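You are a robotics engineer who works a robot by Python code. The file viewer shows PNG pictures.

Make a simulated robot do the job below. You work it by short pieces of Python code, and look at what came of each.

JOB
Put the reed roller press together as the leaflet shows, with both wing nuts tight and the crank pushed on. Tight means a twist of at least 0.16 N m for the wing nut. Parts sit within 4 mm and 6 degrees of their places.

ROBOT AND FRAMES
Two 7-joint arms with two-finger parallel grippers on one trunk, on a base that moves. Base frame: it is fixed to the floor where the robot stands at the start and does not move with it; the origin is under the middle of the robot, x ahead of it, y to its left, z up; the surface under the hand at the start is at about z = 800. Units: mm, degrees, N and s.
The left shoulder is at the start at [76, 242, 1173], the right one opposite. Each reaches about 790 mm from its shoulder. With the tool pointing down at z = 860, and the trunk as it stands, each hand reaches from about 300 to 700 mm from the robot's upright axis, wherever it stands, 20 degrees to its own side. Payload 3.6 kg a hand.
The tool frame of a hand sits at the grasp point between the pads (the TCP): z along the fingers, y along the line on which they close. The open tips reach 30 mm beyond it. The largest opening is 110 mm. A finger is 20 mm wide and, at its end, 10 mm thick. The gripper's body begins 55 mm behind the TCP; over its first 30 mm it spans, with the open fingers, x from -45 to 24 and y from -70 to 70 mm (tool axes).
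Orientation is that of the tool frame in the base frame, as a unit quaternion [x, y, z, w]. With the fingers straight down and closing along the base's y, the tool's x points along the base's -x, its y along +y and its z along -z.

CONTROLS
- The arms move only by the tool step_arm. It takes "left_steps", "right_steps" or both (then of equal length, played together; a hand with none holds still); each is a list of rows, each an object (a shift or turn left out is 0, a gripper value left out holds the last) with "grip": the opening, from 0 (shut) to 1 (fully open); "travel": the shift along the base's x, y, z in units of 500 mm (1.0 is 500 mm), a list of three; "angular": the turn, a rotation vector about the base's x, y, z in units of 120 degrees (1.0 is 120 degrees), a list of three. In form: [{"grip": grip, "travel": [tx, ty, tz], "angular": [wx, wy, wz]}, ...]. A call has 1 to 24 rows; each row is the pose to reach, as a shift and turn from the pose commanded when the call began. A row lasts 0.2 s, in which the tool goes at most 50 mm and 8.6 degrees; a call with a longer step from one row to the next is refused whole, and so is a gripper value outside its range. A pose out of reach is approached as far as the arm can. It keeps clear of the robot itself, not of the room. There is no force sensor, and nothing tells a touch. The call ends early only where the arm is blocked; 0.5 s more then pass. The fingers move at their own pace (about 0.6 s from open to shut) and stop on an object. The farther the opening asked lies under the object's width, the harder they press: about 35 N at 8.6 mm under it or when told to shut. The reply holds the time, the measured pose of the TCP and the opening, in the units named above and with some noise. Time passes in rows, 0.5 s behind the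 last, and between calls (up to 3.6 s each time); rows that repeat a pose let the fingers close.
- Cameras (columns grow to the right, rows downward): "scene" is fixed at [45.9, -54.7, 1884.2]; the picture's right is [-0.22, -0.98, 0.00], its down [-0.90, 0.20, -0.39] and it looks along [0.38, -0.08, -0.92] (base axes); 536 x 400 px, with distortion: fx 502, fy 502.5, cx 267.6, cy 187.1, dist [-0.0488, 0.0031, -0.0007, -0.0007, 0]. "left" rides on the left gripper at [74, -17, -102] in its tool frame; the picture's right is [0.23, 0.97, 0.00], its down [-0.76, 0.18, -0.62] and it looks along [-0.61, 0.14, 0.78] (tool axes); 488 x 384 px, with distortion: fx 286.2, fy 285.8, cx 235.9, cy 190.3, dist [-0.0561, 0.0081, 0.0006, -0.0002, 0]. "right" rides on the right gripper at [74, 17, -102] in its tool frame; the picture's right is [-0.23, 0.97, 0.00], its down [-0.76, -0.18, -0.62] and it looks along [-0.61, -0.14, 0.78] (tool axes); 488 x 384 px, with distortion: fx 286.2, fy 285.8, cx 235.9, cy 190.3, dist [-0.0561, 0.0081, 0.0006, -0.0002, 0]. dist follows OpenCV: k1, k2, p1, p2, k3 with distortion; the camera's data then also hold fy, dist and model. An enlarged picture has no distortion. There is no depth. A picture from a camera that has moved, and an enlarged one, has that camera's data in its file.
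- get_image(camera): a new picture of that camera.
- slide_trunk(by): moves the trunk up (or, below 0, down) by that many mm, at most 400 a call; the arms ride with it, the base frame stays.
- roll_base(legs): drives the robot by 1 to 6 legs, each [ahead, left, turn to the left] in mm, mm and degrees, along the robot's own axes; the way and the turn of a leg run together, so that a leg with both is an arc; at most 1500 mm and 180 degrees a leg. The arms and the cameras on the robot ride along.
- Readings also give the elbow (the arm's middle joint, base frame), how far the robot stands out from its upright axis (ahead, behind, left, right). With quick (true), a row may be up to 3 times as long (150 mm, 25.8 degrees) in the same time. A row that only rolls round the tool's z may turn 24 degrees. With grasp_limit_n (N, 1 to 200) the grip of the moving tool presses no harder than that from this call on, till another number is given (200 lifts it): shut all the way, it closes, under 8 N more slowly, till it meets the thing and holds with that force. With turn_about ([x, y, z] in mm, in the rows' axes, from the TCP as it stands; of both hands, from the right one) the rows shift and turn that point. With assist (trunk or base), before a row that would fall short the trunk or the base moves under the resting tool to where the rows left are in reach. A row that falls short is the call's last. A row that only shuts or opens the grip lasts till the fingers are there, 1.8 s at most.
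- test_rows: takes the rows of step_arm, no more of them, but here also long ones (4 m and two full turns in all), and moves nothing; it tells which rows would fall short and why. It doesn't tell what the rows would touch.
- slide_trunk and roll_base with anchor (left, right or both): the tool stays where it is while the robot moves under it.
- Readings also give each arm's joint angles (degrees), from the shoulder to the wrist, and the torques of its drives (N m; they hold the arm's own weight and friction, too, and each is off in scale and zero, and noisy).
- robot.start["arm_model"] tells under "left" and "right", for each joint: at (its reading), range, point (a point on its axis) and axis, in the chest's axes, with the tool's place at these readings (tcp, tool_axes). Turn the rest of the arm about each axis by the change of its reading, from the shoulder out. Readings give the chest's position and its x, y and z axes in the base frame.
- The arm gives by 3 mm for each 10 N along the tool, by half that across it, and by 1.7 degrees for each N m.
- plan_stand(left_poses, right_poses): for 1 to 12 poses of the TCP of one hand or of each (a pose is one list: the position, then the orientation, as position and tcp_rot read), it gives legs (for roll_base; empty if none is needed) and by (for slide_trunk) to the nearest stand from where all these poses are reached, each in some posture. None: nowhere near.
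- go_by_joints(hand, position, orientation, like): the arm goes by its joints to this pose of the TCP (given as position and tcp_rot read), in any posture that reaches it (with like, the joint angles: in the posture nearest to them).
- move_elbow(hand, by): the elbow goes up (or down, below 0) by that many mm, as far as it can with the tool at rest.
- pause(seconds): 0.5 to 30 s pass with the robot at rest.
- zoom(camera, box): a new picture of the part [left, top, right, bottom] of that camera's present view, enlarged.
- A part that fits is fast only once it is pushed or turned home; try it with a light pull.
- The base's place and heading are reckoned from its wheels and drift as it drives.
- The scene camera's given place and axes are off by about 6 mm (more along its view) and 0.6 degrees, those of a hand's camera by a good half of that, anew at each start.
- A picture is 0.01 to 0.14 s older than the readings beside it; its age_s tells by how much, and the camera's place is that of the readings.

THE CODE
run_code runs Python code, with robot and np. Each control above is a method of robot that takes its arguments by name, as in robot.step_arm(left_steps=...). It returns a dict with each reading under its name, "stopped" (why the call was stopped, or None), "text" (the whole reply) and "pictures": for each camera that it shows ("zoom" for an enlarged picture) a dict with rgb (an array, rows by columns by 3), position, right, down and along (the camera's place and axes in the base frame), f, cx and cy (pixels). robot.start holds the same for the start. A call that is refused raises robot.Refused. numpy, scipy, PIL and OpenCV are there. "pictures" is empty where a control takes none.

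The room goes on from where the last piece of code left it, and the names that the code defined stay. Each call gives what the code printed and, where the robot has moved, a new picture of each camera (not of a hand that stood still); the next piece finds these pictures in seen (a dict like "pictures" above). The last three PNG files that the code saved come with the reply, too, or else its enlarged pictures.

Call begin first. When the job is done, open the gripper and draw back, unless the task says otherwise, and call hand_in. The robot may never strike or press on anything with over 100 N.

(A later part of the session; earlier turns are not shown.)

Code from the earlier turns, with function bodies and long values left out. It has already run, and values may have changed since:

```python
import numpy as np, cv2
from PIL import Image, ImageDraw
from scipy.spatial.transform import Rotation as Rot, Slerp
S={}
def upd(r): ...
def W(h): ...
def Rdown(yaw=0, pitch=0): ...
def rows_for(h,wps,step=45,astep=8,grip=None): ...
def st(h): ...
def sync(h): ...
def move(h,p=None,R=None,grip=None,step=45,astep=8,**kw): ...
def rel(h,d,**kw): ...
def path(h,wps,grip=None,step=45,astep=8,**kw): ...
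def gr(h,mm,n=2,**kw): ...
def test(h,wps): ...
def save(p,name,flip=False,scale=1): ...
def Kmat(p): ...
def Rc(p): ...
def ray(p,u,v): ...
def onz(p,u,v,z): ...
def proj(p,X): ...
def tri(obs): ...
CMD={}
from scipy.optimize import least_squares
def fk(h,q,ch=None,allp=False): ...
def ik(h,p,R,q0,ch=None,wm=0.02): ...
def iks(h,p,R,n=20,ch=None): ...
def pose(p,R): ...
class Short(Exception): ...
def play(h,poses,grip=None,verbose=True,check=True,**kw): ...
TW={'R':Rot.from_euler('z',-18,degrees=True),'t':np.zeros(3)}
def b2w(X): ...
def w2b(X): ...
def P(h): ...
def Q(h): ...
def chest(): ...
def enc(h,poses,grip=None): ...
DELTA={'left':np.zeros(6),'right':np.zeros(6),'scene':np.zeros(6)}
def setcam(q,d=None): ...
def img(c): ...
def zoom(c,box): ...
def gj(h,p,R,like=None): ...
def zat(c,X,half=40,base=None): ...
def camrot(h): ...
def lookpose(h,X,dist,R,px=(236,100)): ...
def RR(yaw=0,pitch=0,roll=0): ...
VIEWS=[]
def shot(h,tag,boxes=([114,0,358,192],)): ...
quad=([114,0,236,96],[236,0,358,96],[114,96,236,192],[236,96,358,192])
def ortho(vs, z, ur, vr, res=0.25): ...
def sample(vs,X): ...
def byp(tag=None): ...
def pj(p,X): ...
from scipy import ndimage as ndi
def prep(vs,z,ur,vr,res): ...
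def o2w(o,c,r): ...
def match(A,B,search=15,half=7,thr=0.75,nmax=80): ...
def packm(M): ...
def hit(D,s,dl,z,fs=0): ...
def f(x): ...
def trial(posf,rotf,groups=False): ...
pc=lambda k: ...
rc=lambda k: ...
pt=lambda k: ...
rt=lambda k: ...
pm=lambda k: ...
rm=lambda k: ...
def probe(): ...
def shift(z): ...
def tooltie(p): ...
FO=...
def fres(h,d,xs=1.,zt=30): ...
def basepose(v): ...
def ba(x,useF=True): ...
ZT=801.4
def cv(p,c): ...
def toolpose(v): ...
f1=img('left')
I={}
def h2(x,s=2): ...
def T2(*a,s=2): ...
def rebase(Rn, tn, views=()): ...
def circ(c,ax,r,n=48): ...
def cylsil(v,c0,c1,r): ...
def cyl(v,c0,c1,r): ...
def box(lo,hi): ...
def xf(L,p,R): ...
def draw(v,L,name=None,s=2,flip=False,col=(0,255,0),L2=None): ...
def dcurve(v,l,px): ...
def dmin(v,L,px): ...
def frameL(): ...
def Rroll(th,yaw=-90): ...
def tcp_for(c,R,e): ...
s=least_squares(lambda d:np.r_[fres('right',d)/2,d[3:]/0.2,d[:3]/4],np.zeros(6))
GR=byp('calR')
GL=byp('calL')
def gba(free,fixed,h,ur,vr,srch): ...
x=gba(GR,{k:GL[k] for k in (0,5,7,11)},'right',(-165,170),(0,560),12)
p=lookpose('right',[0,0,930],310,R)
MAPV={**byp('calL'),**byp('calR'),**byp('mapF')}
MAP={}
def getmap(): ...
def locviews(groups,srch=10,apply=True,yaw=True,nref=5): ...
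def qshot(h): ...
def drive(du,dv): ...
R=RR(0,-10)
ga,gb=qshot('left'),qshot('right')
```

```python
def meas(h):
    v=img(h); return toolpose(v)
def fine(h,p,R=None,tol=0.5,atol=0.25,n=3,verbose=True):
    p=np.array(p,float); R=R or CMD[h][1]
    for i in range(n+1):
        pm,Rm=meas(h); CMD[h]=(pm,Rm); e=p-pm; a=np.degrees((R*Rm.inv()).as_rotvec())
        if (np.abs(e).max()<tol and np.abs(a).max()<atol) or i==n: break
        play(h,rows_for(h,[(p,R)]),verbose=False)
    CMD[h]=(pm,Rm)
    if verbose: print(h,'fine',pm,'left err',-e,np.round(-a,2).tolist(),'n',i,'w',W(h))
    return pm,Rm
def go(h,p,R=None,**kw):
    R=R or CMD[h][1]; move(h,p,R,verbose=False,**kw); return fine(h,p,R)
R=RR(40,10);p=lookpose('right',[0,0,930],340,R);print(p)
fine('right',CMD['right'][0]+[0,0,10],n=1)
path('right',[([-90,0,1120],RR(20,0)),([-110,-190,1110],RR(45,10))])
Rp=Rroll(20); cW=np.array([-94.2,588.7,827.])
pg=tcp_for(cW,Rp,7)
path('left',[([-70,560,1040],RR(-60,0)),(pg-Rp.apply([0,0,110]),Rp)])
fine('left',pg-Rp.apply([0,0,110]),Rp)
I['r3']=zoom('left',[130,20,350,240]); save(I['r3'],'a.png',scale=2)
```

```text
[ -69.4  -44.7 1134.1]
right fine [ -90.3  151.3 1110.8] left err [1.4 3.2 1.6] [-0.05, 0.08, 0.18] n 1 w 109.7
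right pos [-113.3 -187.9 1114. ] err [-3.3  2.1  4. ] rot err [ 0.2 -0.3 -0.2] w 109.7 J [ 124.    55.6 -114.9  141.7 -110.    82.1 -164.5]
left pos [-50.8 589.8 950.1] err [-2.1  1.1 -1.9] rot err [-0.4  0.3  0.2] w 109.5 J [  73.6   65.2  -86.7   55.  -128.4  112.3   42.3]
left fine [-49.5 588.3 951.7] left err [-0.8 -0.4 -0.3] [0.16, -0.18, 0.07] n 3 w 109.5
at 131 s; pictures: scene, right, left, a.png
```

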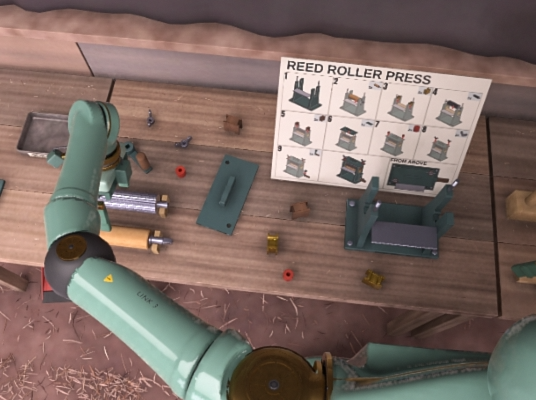

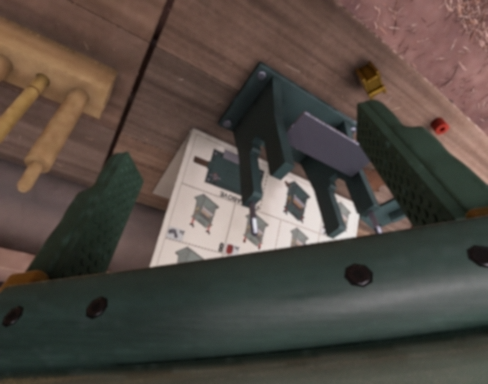

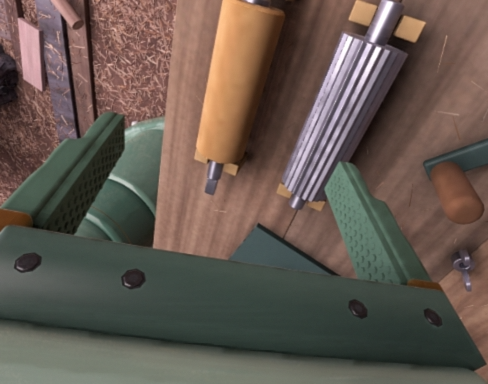

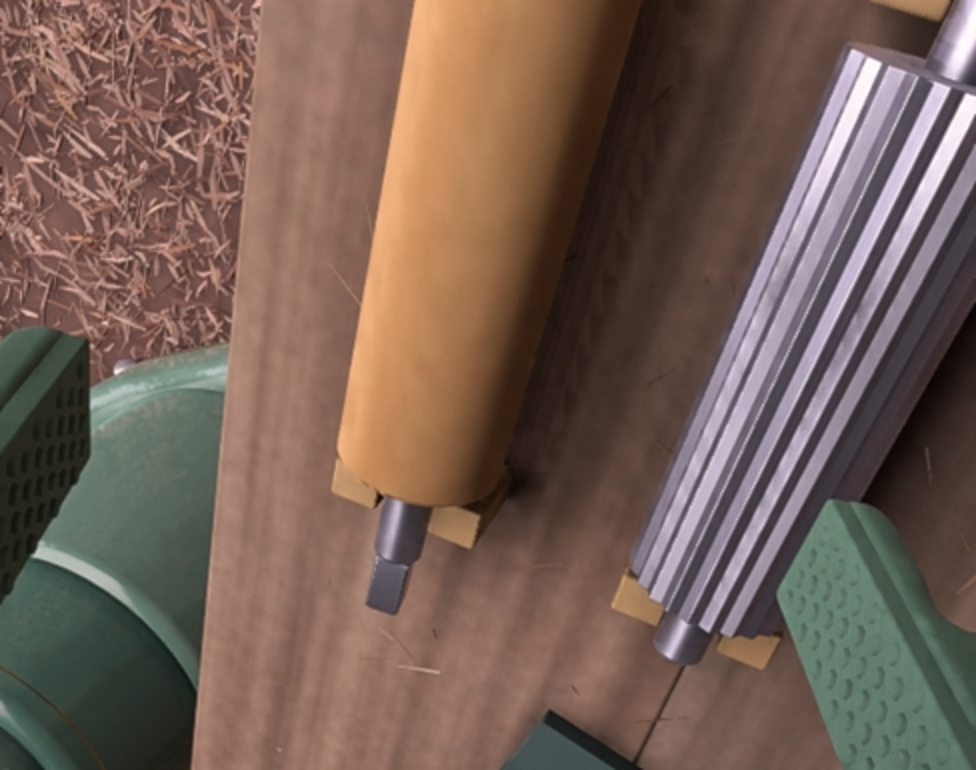

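```python
def fitcyl(obs,x0,free):
    # x: u,v,z,yaw,r,hl,ra ; obs kinds: 'b' body silhouette,'a' axle silhouette,'e+','e-' body end circle
    def F(y):
        x=np.array(x0,float);x[free]=y;c=x[:3];ax=np.array([-np.sin(np.radians(x[3])),np.cos(np.radians(x[3])),0]);out=[]
        for n,k,u,v in obs:
            V=I[n];px=(h2(u),h2(v))
            if k=='b': L=cylsil(V,c-ax*120,c+ax*120,x[4])
            elif k=='a': L=cylsil(V,c-ax*120,c+ax*120,x[6])
            else: L=[circ(c+ax*x[5]*(1 if k=='e+' else -1),ax,x[4],200)]
            out.append(dmin(V,L,px))
        return np.array(out)
    s=least_squares(F,np.array(x0,float)[free]);x=np.array(x0,float);x[free]=s.x;print(x.round(2).tolist(),s.fun);return x
oW=[('r1','b',418,160),('r1','b',340,632),('r1','b',598,203),('r1','b',494,662),('r2a','b',0,186),('r2a','b',350,172),('r2a','b',0,664),('r2a','b',345,648),('r2a','a',450,335),('r2a','a',590,331),('r2a','a',440,483),('r2a','a',585,478),('r2b','b',690,150),('r2b','b',975,137),('r2b','b',740,632),('r2b','b',975,623),('r2b','a',400,335),('r2b','a',620,326),('r2b','a',400,486),('r2b','a',630,480),('r3','b',414,0),('r3','b',338,445),('r3','b',641,0),('r3','b',505,465),('r2a','e+',399,320),('r2a','e+',370,192),('r2b','e-',673,230),('r2b','e-',725,615)]
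xW=fitcyl(oW,[-94.2,588.7,827,0,23,60,7],list(range(7)))
oS=[('r1','b',757,238),('r1','b',627,690),('r1','b',926,272),('r1','b',772,728),('r2','b',290,570),('r2','b',705,546),('r2','b',302,717),('r2','b',715,695),('r3','b',847,43),('r3','b',630,565),('r2','a',220,623),('r2','a',220,670),('r2','a',780,591),('r2','a',780,637),('r1','a',843,150),('r1','a',899,158),('r3','a',655,638),('r3','a',700,660),('r2','e-',288,620),('r2','e+',723,620)]
xS=fitcyl(oS,[-8.3,588.7,827,0,21,60,7],list(range(7)))
def rollerL(v,c,ax,kind):
    c=np.array(c,float);ax=np.array(ax,float)
    if kind=='W': return cyl(v,c-ax*59,c+ax*59,xW[4])+cyl(v,c-ax*64,c+ax*64,10)+cyl(v,c-ax*90,c+ax*82,7)
    return cyl(v,c-ax*60,c+ax*60,xS[4])+cyl(v,c-ax*82,c+ax*82,6.5)
for n in ['r2a','r2b','r2']:
    draw(I[n],rollerL(I[n],xW[:3],[0,1,0],'W')+rollerL(I[n],xS[:3],[0,1,0],'S'),n+'.png')
```

```text
[-93.43, 588.18, 831.22, -0.05, 21.64, 57.54, 6.77] [ 1.  -0.6  1.5  0.1  0.5 -0.3  0.4 -0.6  0.4 -0.9  0.7 -0.4 -0.3 -0.1
  0.5 -1.2  0.7 -0.   1.4 -1.4  0.6 -0.5  0.9 -1.   0.7 -0.8 -0.2  0.2]
[-11.41, 588.01, 831.82, -0.05, 21.03, 59.13, 6.59] [-0.7 -0.3  1.4 -0.4 -0.3 -0.6 -0.3 -2.9  0.9 -1.1  1.   0.6 -0.2 -0.7
  0.7  1.1  0.3  0.5  0.   0. ]
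at 131 s; pictures: r2a.png, r2b.png, r2.png
```

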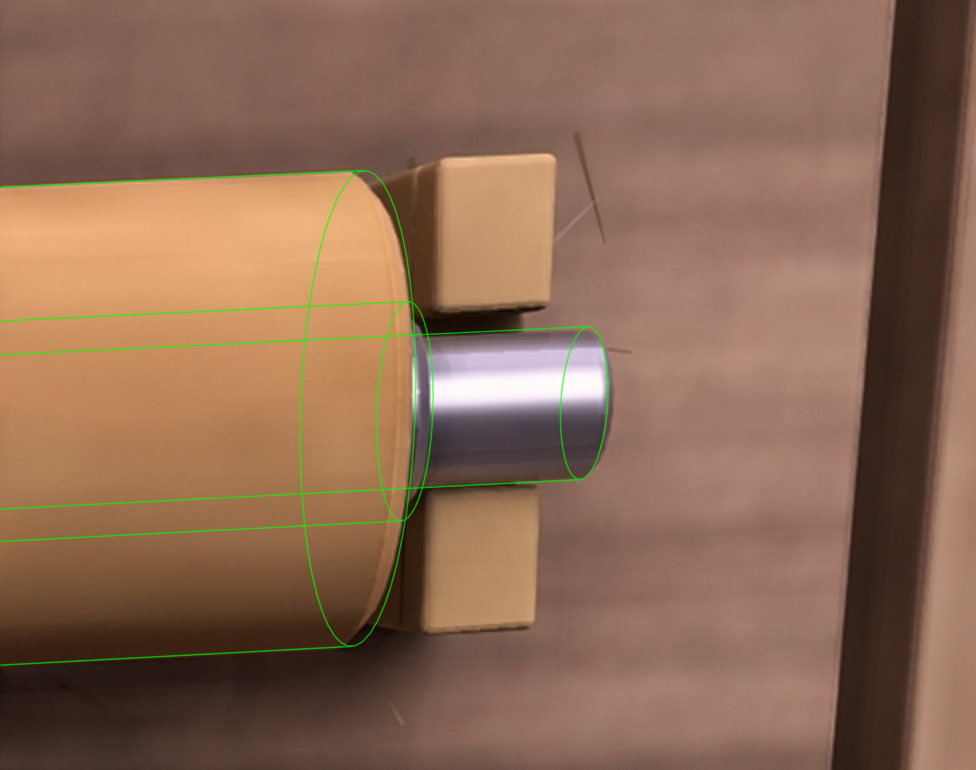

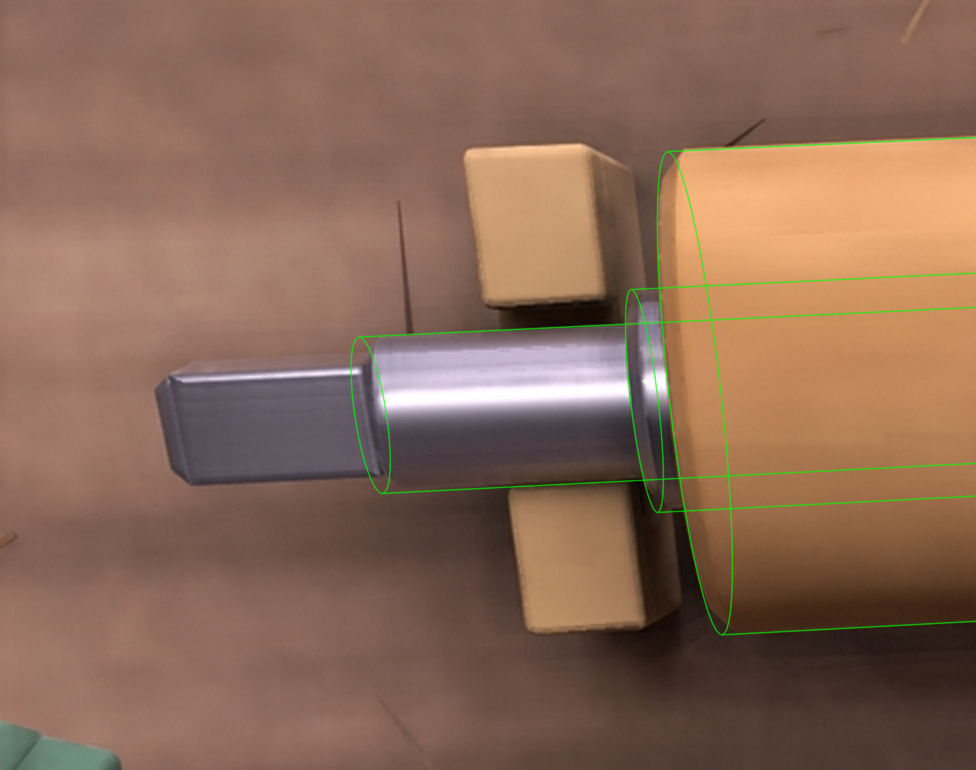

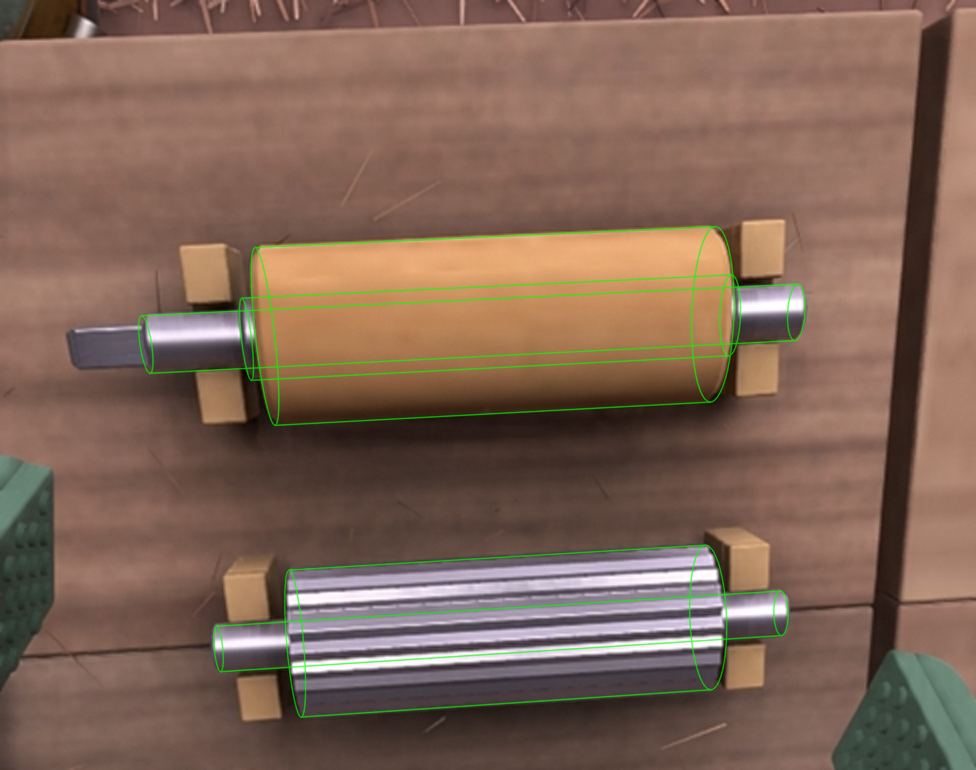

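```python
cW=np.array([-93.5,588.2,831.3]); Rp=Rroll(30)
pg=tcp_for(cW+[0,-5,0],Rp,6)
move('left',pg-Rp.apply([0,0,70]),Rp,grip=56/110)
fine('left',pg-Rp.apply([0,0,35]),Rp,n=2)
move('left',pg-Rp.apply([0,0,5]),step=15)
fine('left',pg,Rp,n=2)
z=zoom('left',[130,60,350,240]); draw(z,rollerL(z,cW,[0,1,0],'W'),'a.png')
```

```text
left pos [-46.1 581.3 913.2] err [ 0.4 -1.9  0.5] rot err [-0.4  0.1 -0.1] w 55.9 J [  71.9   49.7  -92.9   30.4 -129.7  117.6   30.2]
left fine [-64.7 582.9 882.4] left err [-0.7 -0.3 -0. ] [-0.31, 0.33, 0.35] n 2 w 55.9
left pos [-79.6 583.5 855.5] err [-0.6  0.3 -0.9] rot err [ 0. -0.  0.] w 55.9 J [  62.7   50.9  -88.6   32.  -125.4  108.4   35.9]
left fine [-81.7 582.5 851.3] left err [-0.2 -0.7 -0.8] [0.2, -0.11, -0.17] n 2 w 55.9
at 136 s; pictures: scene, left, a.png
```

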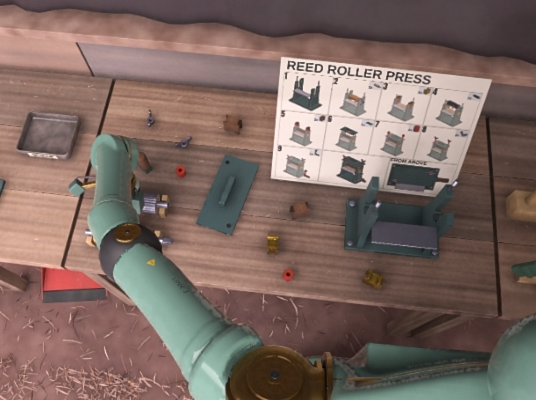

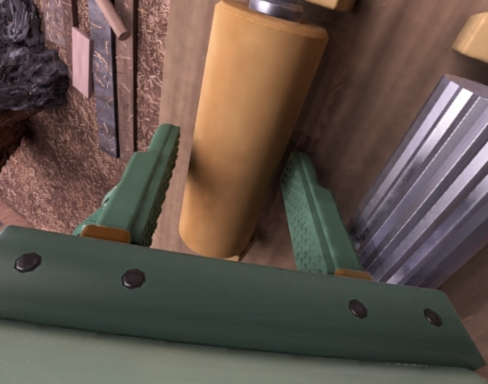

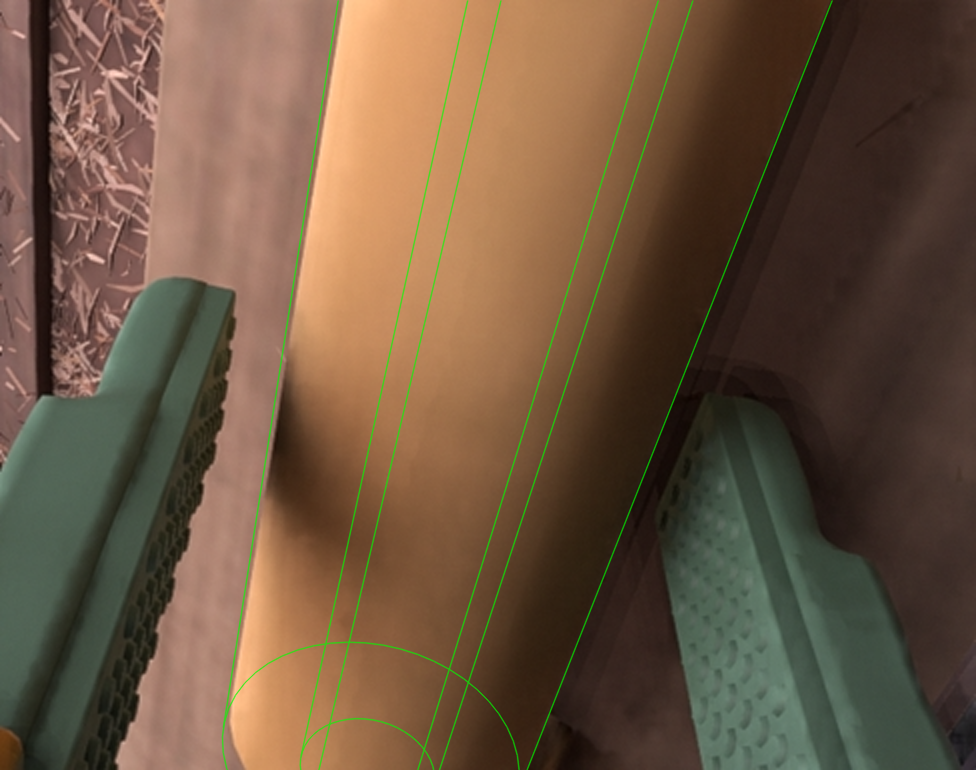

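```python
gr('left',0,n=4); pm,Rm=meas('left'); print(pm,W('left'))
hold={'c':Rm.inv().apply(cW-pm),'ax':Rm.inv().apply([0,1,0])}; print(hold)
z1=zoom('left',[170,0,350,140])
rel('left',[0,0,25],step=12); rel('left',[0,0,60],step=30)
z2=zoom('left',[170,0,350,140])
def heldL(v,h='left',kind='W',pose=None):
    pm,Rm=pose or toolpose(v); return rollerL(v,pm+Rm.apply(hold['c']),Rm.apply(hold['ax']),kind)
Image.fromarray(np.hstack([draw(z1,heldL(z1),s=1),draw(z2,heldL(z2),s=1)])).save('a.png')
```

```text
left pos [-81.5 580.9 850.6] err [ 0.2 -1.6 -0.7] rot err [-0.   0.1 -0.1] w 43.4 J [  61.8   51.6  -88.1   34.1 -125.3  106.8   37.9]
[-82.1 582.2 850.7] 43.4
{'c': array([ 5.9, -0.1, 22.5]), 'ax': array([ 1., -0.,  0.])}
left pos [-82.  583.1 874.5] err [-0.3  0.6 -1.8] rot err [-0.  0.  0.] w 43.4 J [  64.5   56.1  -89.1   41.9 -126.7  109.8   39.7]
left pos [-80.3 584.1 934.5] err [ 1.4  1.6 -1.8] rot err [-0.  0.  0.] w 43.4 J [  72.9   63.5  -92.    53.9 -131.   118.7   39.4]
at 139 s; pictures: scene, left, a.png
```

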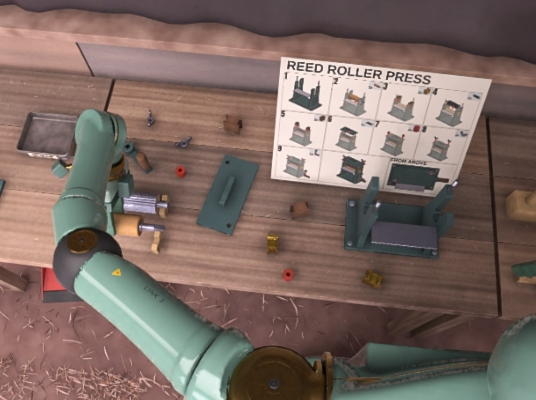

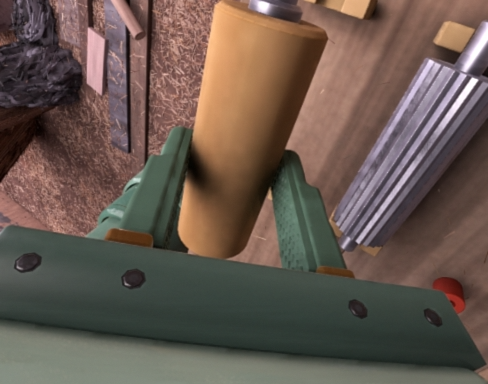

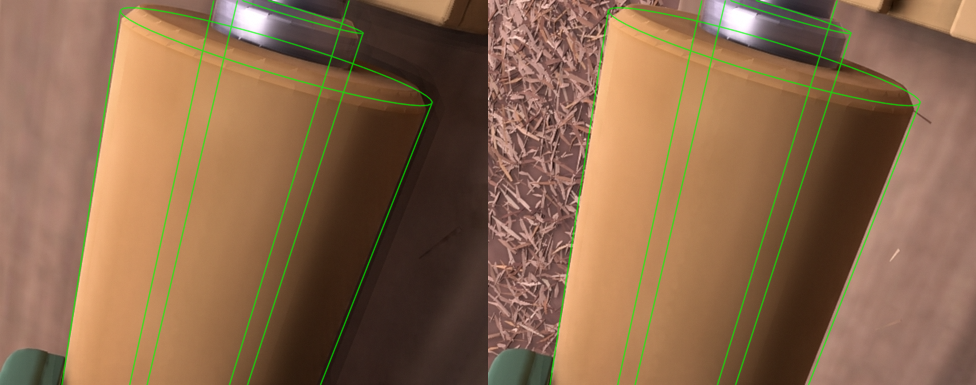

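```python
def place_pose(c,R): return np.array(c,float)-R.apply(hold['c'])
R34=Rroll(34)
path('left',[(place_pose([-60,520,1075],Rp),Rp),(place_pose([-20,250,1080],R34),R34),(place_pose([0,0,1075],R34),R34)],step=35)
fine('left',place_pose([0,0,1070],R34),R34,n=2)
pl_=meas('left')
v=img('right'); draw(v,frameL(),'a.png',L2=heldL(v,pose=pl_))
v=img('left'); draw(v,frameL(),'b.png')
```

```text
left pos [  14.4   -3.8 1089. ] err [ 1.7  2.  -4.6] rot err [0.1 0.3 0.1] w 43.4 J [  90.7   -0.7  -87.4   52.3 -122.   141.8   92.1]
left fine [  14.    -7.8 1090.1] left err [ 1.3 -1.9  1.6] [0.15, -0.34, 0.11] n 2 w 43.4
at 146 s; pictures: scene, left, a.png, b.png
```

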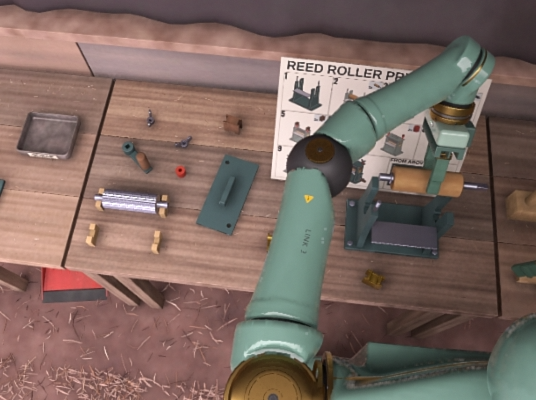

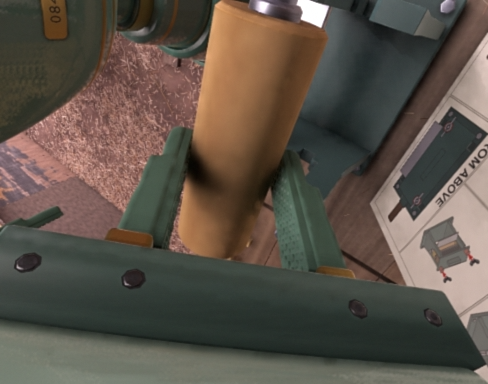

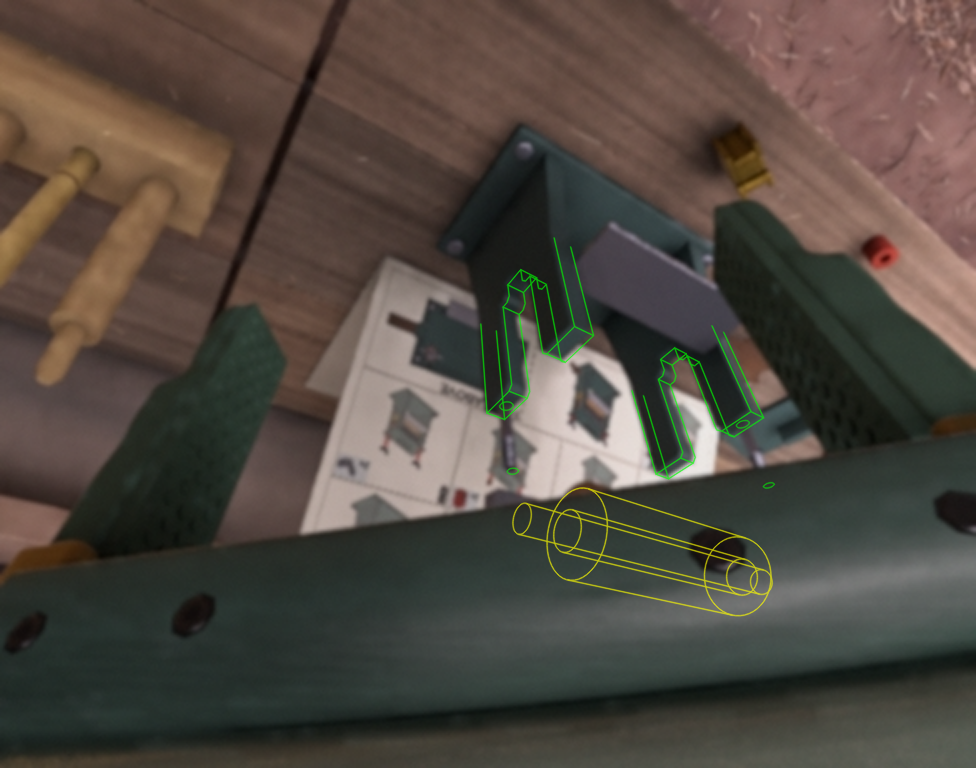

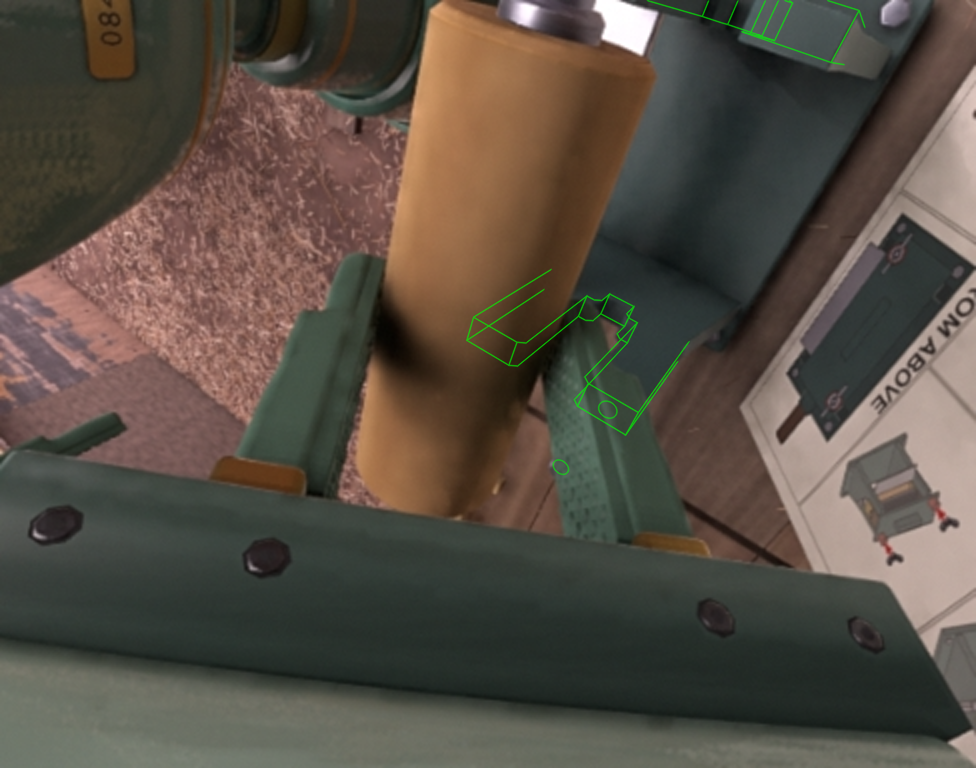

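```python
tg=place_pose([0,0,1070],R34)
for i in range(3):
    upd(robot.pause(seconds=0.7)); print(meas('left')[0]-tg,chest()[0])
move('left',tg,R34,verbose=False); print(meas('left')[0]-tg,chest()[0])
for i in range(3):
    upd(robot.pause(seconds=0.7)); print(meas('left')[0]-tg,chest()[0])
tg=place_pose([0,0,1020],R34)
move('left',tg,R34,verbose=False,step=15); print(meas('left')[0]-tg,chest()[0])
for i in range(3):
    upd(robot.pause(seconds=0.7)); print(meas('left')[0]-tg,chest()[0])
for i in range(3):
    play('left',[CMD['left']]*3,verbose=False); print(meas('left')[0]-tg,chest()[0])
```

```text
[ 1.3 -1.8  1.6] [-407.    -6.5 1271.5]
[ 1.3 -1.8  1.6] [-407.    -6.5 1271.5]
[ 1.3 -1.8  1.6] [-407.    -6.5 1271.5]
[ 0.2  0.3 -0.1] [-407.    -6.5 1271.5]
[ 0.2  0.4 -0.1] [-407.    -6.5 1271.5]
[ 0.2  0.4 -0.1] [-407.    -6.5 1271.5]
[ 0.3  0.4 -0.1] [-407.    -6.5 1271.5]
[-1.9  0.8 -0.2] [-406.8   -6.6 1271.5]
[-0.9  0.2  0.9] [-407.1   -6.6 1271.5]
[-0.9  0.2  0.9] [-407.    -6.5 1271.5]
[-0.9  0.2  0.9] [-407.    -6.5 1271.5]
[-0.9  0.2  0.9] [-407.    -6.5 1271.5]
[-0.9  0.2  0.9] [-407.    -6.5 1271.5]
[-0.9  0.2  0.9] [-407.    -6.5 1271.5]
at 156 s; pictures: scene, left
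```

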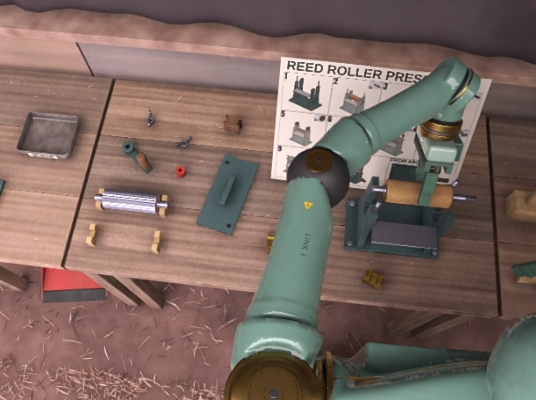

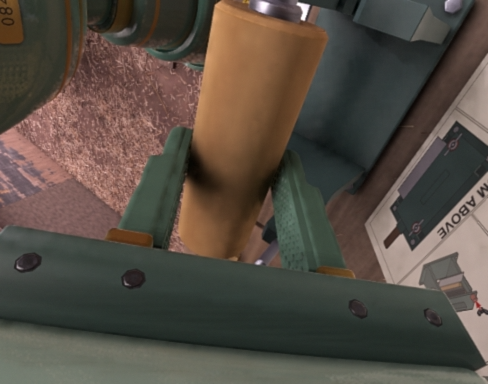

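```python
def fine(h,p,R=None,tol=0.5,atol=0.25,n=2,verbose=True):
    p=np.array(p,float); R=R or CMD[h][1]
    for i in range(n+1):
        upd(robot.pause(seconds=0.8))
        pm,Rm=meas(h); e=p-pm; a=np.degrees((R*Rm.inv()).as_rotvec()); CMD[h]=(pm,Rm)
        if (np.abs(e).max()<tol and np.abs(a).max()<atol) or i==n: break
        play(h,rows_for(h,[(p,R)]),verbose=False)
    if verbose: print(h,'fine',pm,'left err',-e,np.round(-a,2).tolist(),'n',i,'w',W(h))
    return pm,Rm
go('left',place_pose([0,0,992],R34),R34,step=12)
pl_=meas('left')
v=zat('right',[0,0,970],85); draw(v,frameL(),'a.png',L2=heldL(v,pose=pl_),flip=True)
v=zoom('left',[200,0,400,150]); draw(v,frameL(),'b.png')
```

```text
left fine [  13.9   -6.4 1009.9] left err [ 1.2 -0.5 -0.6] [0.23, 0.06, -0.26] n 2 w 43.4
at 161 s; pictures: scene, left, a.png, b.png
```

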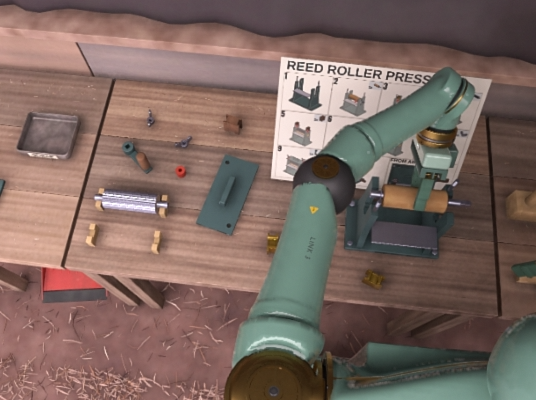

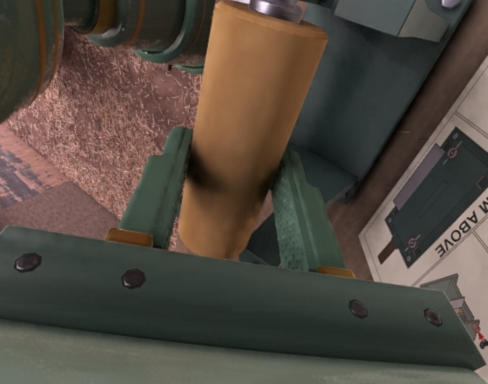

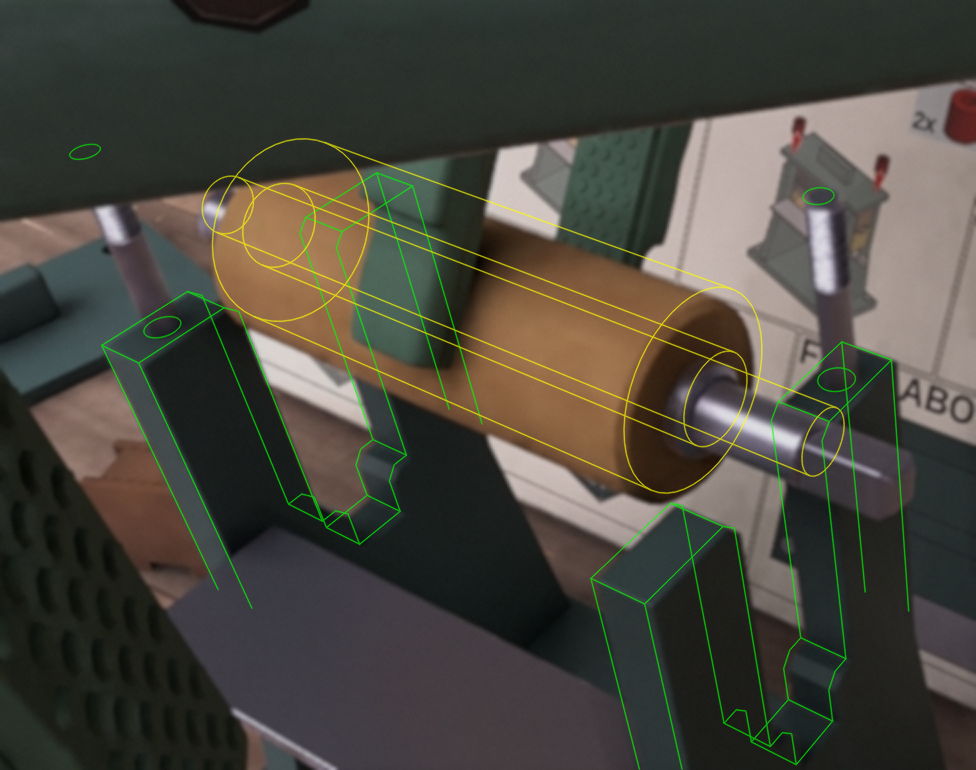

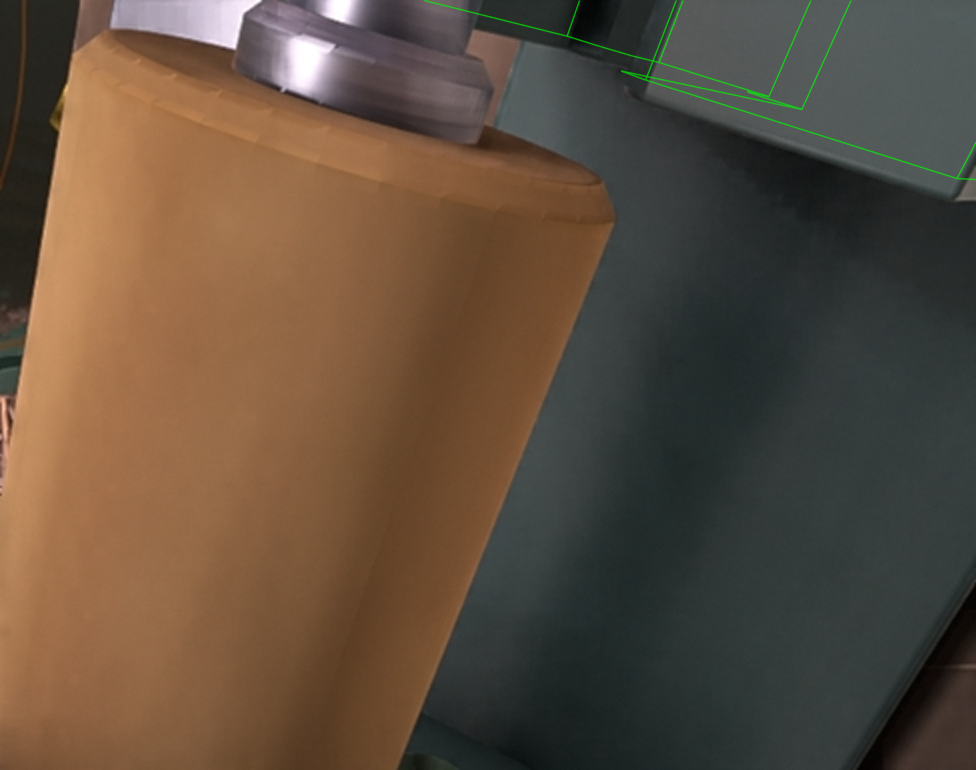

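```python
pln = r'''
def lplane(x):
    # x: u at z=900,v=0 ; tilt ; yaw
    Rl=Rot.from_euler('z',x[2],degrees=True)
    a=Rl.apply([np.sin(np.radians(x[1])),0,np.cos(np.radians(x[1]))]);b=Rl.apply([0,1.,0])
    return np.array([x[0],0,900.]),a,b
def prepL(vs,x,res=0.35,ar=(-105,200),br=(-135,300)):
    if isinstance(vs,dict): vs=[vs]
    o,a,b=lplane(x);A_=ar[1]-np.arange(int((ar[1]-ar[0])/res))*res;B_=br[1]-np.arange(int((br[1]-br[0])/res))*res
    X=o+A_[:,None,None]*a+B_[None,:,None]*b
    im,idx=sample(vs,X);g=np.log(im.astype(np.float32).mean(-1)+10)
    ok=ndi.binary_closing(idx>=0,iterations=2); ok=ndi.binary_erosion(ok,iterations=6)
    m=(idx>=0).astype(np.float32)
    bl=lambda s:cv2.GaussianBlur(g*m,(0,0),s/res)/(cv2.GaussianBlur(m,(0,0),s/res)+1e-6)
    return dict(hp=((bl(0.5)-bl(2.0))*ok).astype(np.float32),ok=ok,idx=idx,vs=vs,res=res,X=X,im=im)
def o2w(o,c,r):
    if 'X' in o:
        X=o['X'];return X[0,0]+r*(X[1,0]-X[0,0])+c*(X[0,1]-X[0,0])
    return np.array([o['ur'][1]-r*o['res'],o['vr'][1]-c*o['res'],o['z']])
def hitp(v,X,x):
    o,a,b=lplane(x);n=np.cross(a,b);p=v['position'];w=X-p;return p+w*((o-p)@n)/(w@n)
'''
open('pln.py','w').write(pln); exec(pln)
LP=np.array([131.5,25.5,0.])
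refs=[[I['f1b']],[I['f3']],[f1]]+[g for g in byp('mapF').values()]+[[I['g1']]]+[GR[k] for k in GR]
for it,sr in enumerate((8,2)):
    OL=[prepL(g,LP) for g in refs];M=[]
    for i in range(len(OL)):
        for j in range(i+1,len(OL)): M+=match(OL[i],OL[j],search=sr,thr=0.85,nmax=120)
    F=lambda x:np.concatenate([hitp(m[0],m[1],x)-hitp(m[2],m[3],x) for m in M])
    s=least_squares(F,LP,loss='cauchy',f_scale=0.5);LP=s.x;e=np.linalg.norm(s.fun.reshape(-1,3),axis=1);print(len(M),LP.round(2).tolist(),np.percentile(e,[25,50,75,90]).round(2).tolist())
Image.fromarray(np.vstack([np.hstack([cv2.resize(o['im'],None,fx=.3,fy=.3,interpolation=cv2.INTER_AREA) for o in OL[i:i+3]]) for i in (0,3,6)])).save('a.png')
```

```text
270 [142.39, 29.77, -0.62] [0.4, 0.68, 1.02, 1.76]
246 [142.53, 29.95, -0.54] [0.4, 0.67, 0.89, 1.11]
at 161 s; pictures: a.png
```

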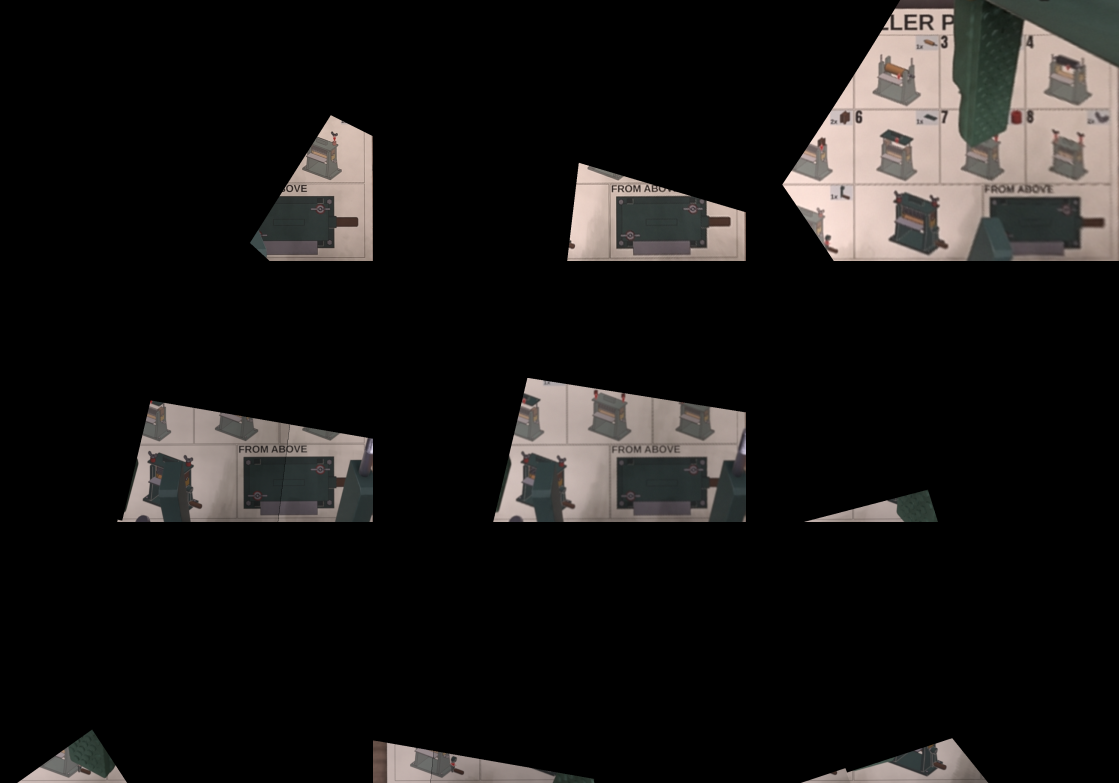

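```python
LREF=[OL[0],OL[1],OL[3]]
def lshift(vs,srch=6):
    A=prepL(vs,LP);M=[]
    for o in LREF:
        m=match(A,o,search=srch,thr=0.85,nmax=120);M+=m
        if m: print(len(m),np.median([q[3]-q[1] for q in m],0).round(2).tolist(),end='; ')
    print();return M
zl=[zoom('left',[350,120,488,229]),zoom('left',[350,200,488,309])]
Ml=lshift(zl)
zr=[zoom('right',[160,130,300,240])]
Mr=lshift(zr)
v=zoom('left',[300,0,488,148]); I['h1']=v; draw(v,frameL(),'a.png')
print(v['raw'][0]-v['p0'],v['tcp'][0],toolpose(v)[0],fk('left',v['J'])[0])
```

```text
22 [-0.43, 0.3, -0.62]; 20 [-0.32, 0.84, -0.56]; 26 [-0.02, 0.42, 0.04]; 
31 [-0.04, 1.23, 0.22]; 18 [0.09, 1.69, 0.27]; 26 [0.35, 1.24, 0.74]; 
[-0.1 -0.1  0.2] [  14.    -6.3 1009.7] [  13.9   -6.4 1009.9] [  13.4   -6.4 1008.7]
at 161 s; pictures: a.png
```

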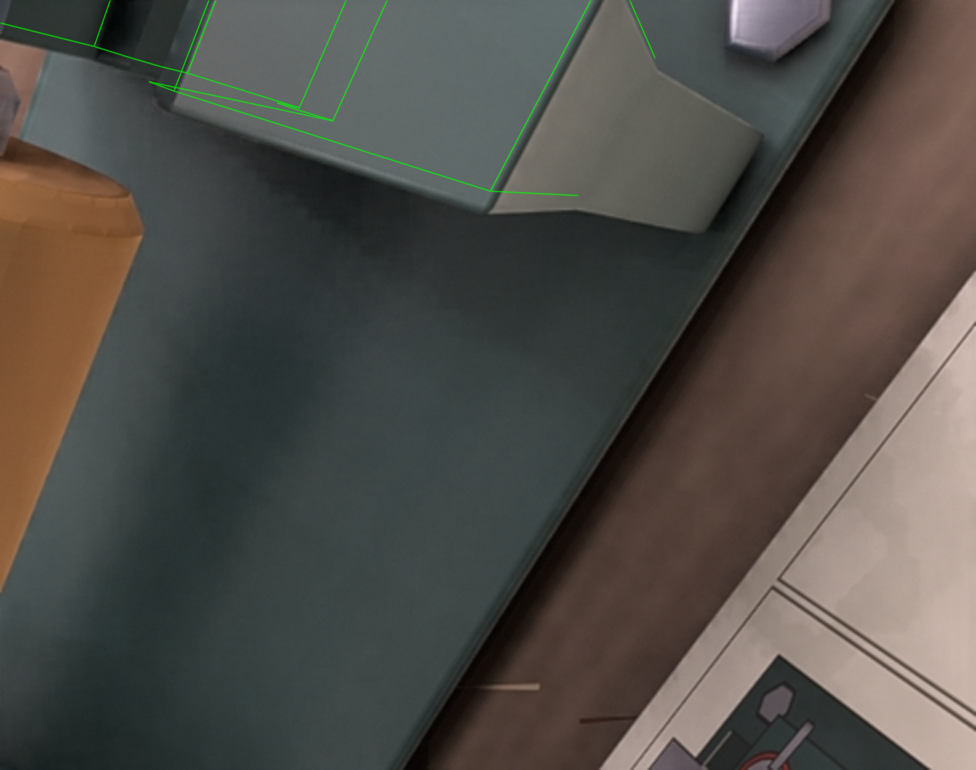

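```python
move('left',place_pose([0.5,-1,922],R34),R34,step=10)
fine('left',place_pose([0.5,-1,919],R34),R34,n=1)
pl_=meas('left')
v=zat('right',[0,-30,925],65); I['h2']=v; draw(v,frameL(),'a.png',L2=heldL(v,pose=pl_),flip=True)
v=zoom('left',[190,0,350,126]); draw(v,frameL(),'b.png')
save(zoom('scene',[350,120,480,250]),'c.png',scale=2)
```

```text
left pos [ 12.8  -8.2 938.9] err [-0.4 -1.4 -1.7] rot err [0.2 0.2 0.1] w 43.4 J [  75.1   -8.9  -88.    33.7 -127.6  127.7   87.8]
left fine [ 12.4  -6.  937.5] left err [-0.8  0.9 -0. ] [-0.16, 0.01, 0.17] n 1 w 43.4
at 165 s; pictures: scene, left, a.png, b.png, c.png
```

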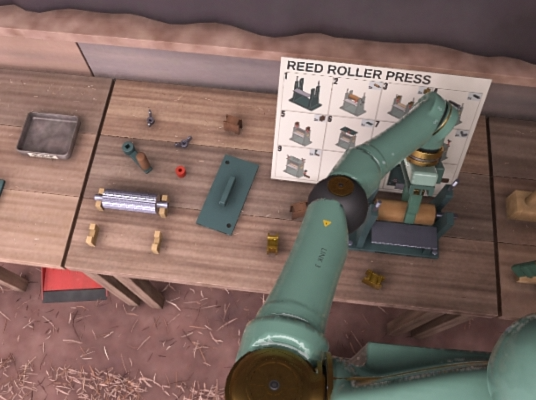

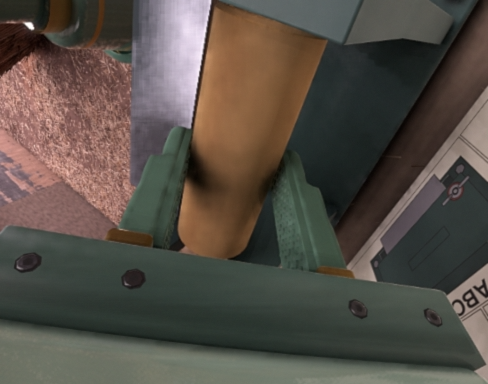

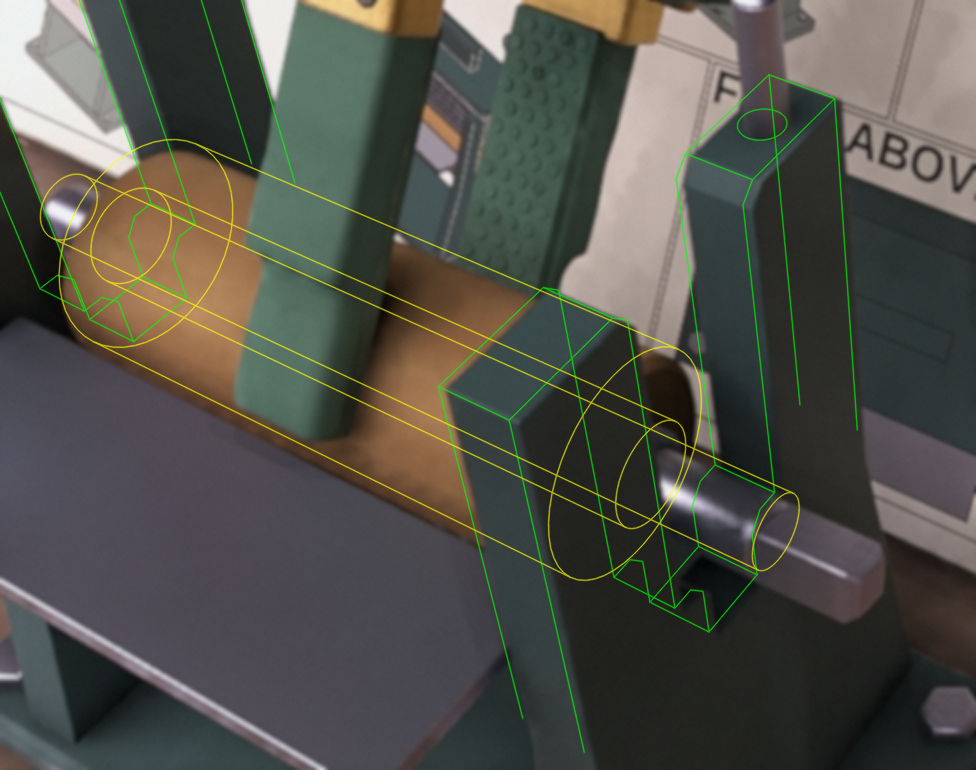

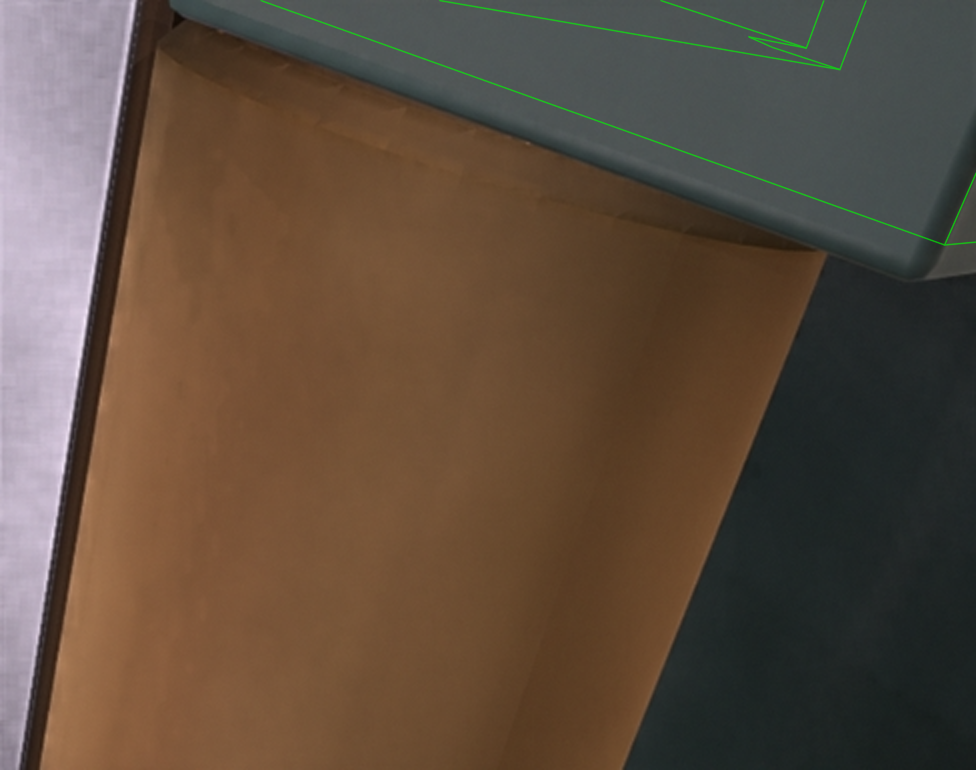

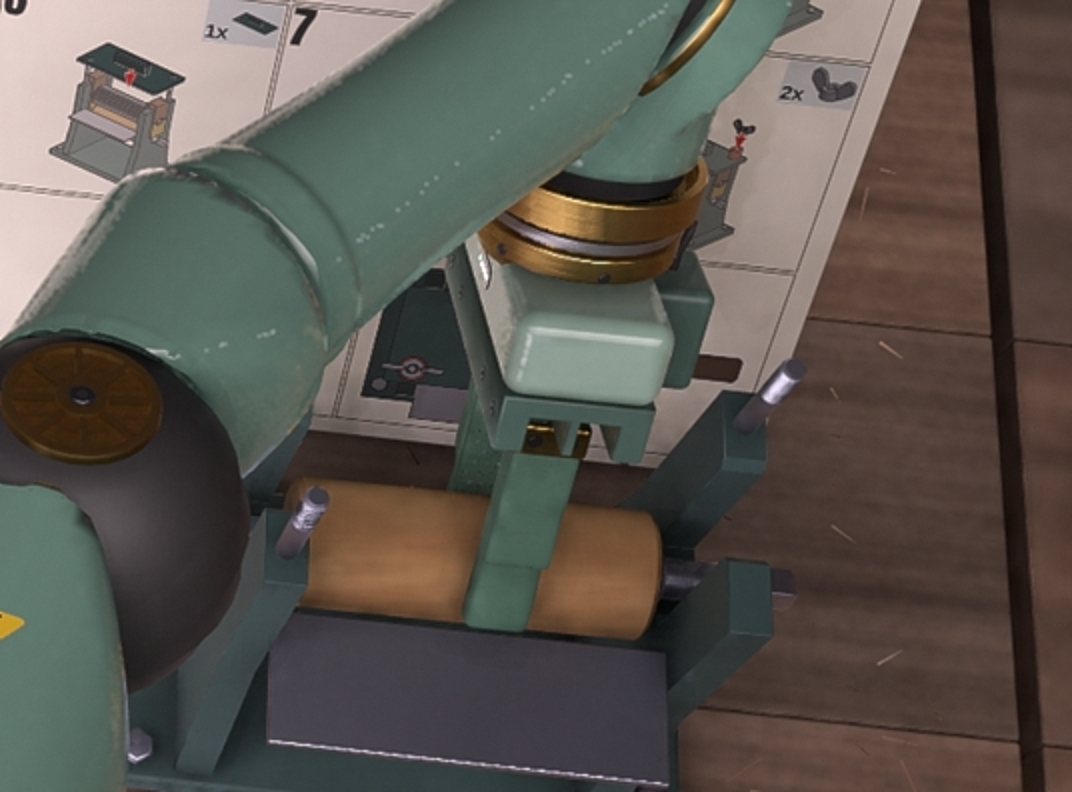

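```python
fine('left',place_pose([0.7,-1.4,916],R34),R34,n=1)
for zt in (911,906,903):
    move('left',place_pose([0.7,-1.4,zt],R34),R34,step=3,verbose=False); upd(robot.pause(seconds=0.6))
    pl_=meas('left'); print(zt,pl_[0]+pl_[1].apply(hold['c']),np.round(np.degrees((pl_[1]*R34.inv()).as_rotvec()),2).tolist(),S['left_joint torques'])
v=zat('right',[0,-30,915],55); draw(v,frameL(),'a.png',L2=heldL(v,pose=pl_),flip=True)
save(zoom('left',[120,60,320,217]),'b.png',scale=2)
```

```text
left fine [ 14.1  -8.6 934.1] left err [ 0.7 -1.4 -0.5] [0.42, -0.04, -0.29] n 1 w 43.4
911 [  2.   -1.2 911.4] [-0.17, -0.15, 0.17] [18.6, -3.14, 5.25, 1.82, 0.52, 0.75, 0.03]
906 [  0.7  -0.1 910. ] [-0.13, 0.46, 0.25] [14.91, -2.67, 3.58, 1.96, -0.03, -0.11, -0.07]
903 [  1.4  -0.4 910.1] [-0.16, 0.71, 0.42] [11.46, -2.22, 2.27, 1.44, -0.38, -0.2, -0.02]
at 171 s; pictures: scene, left, a.png, b.png
```

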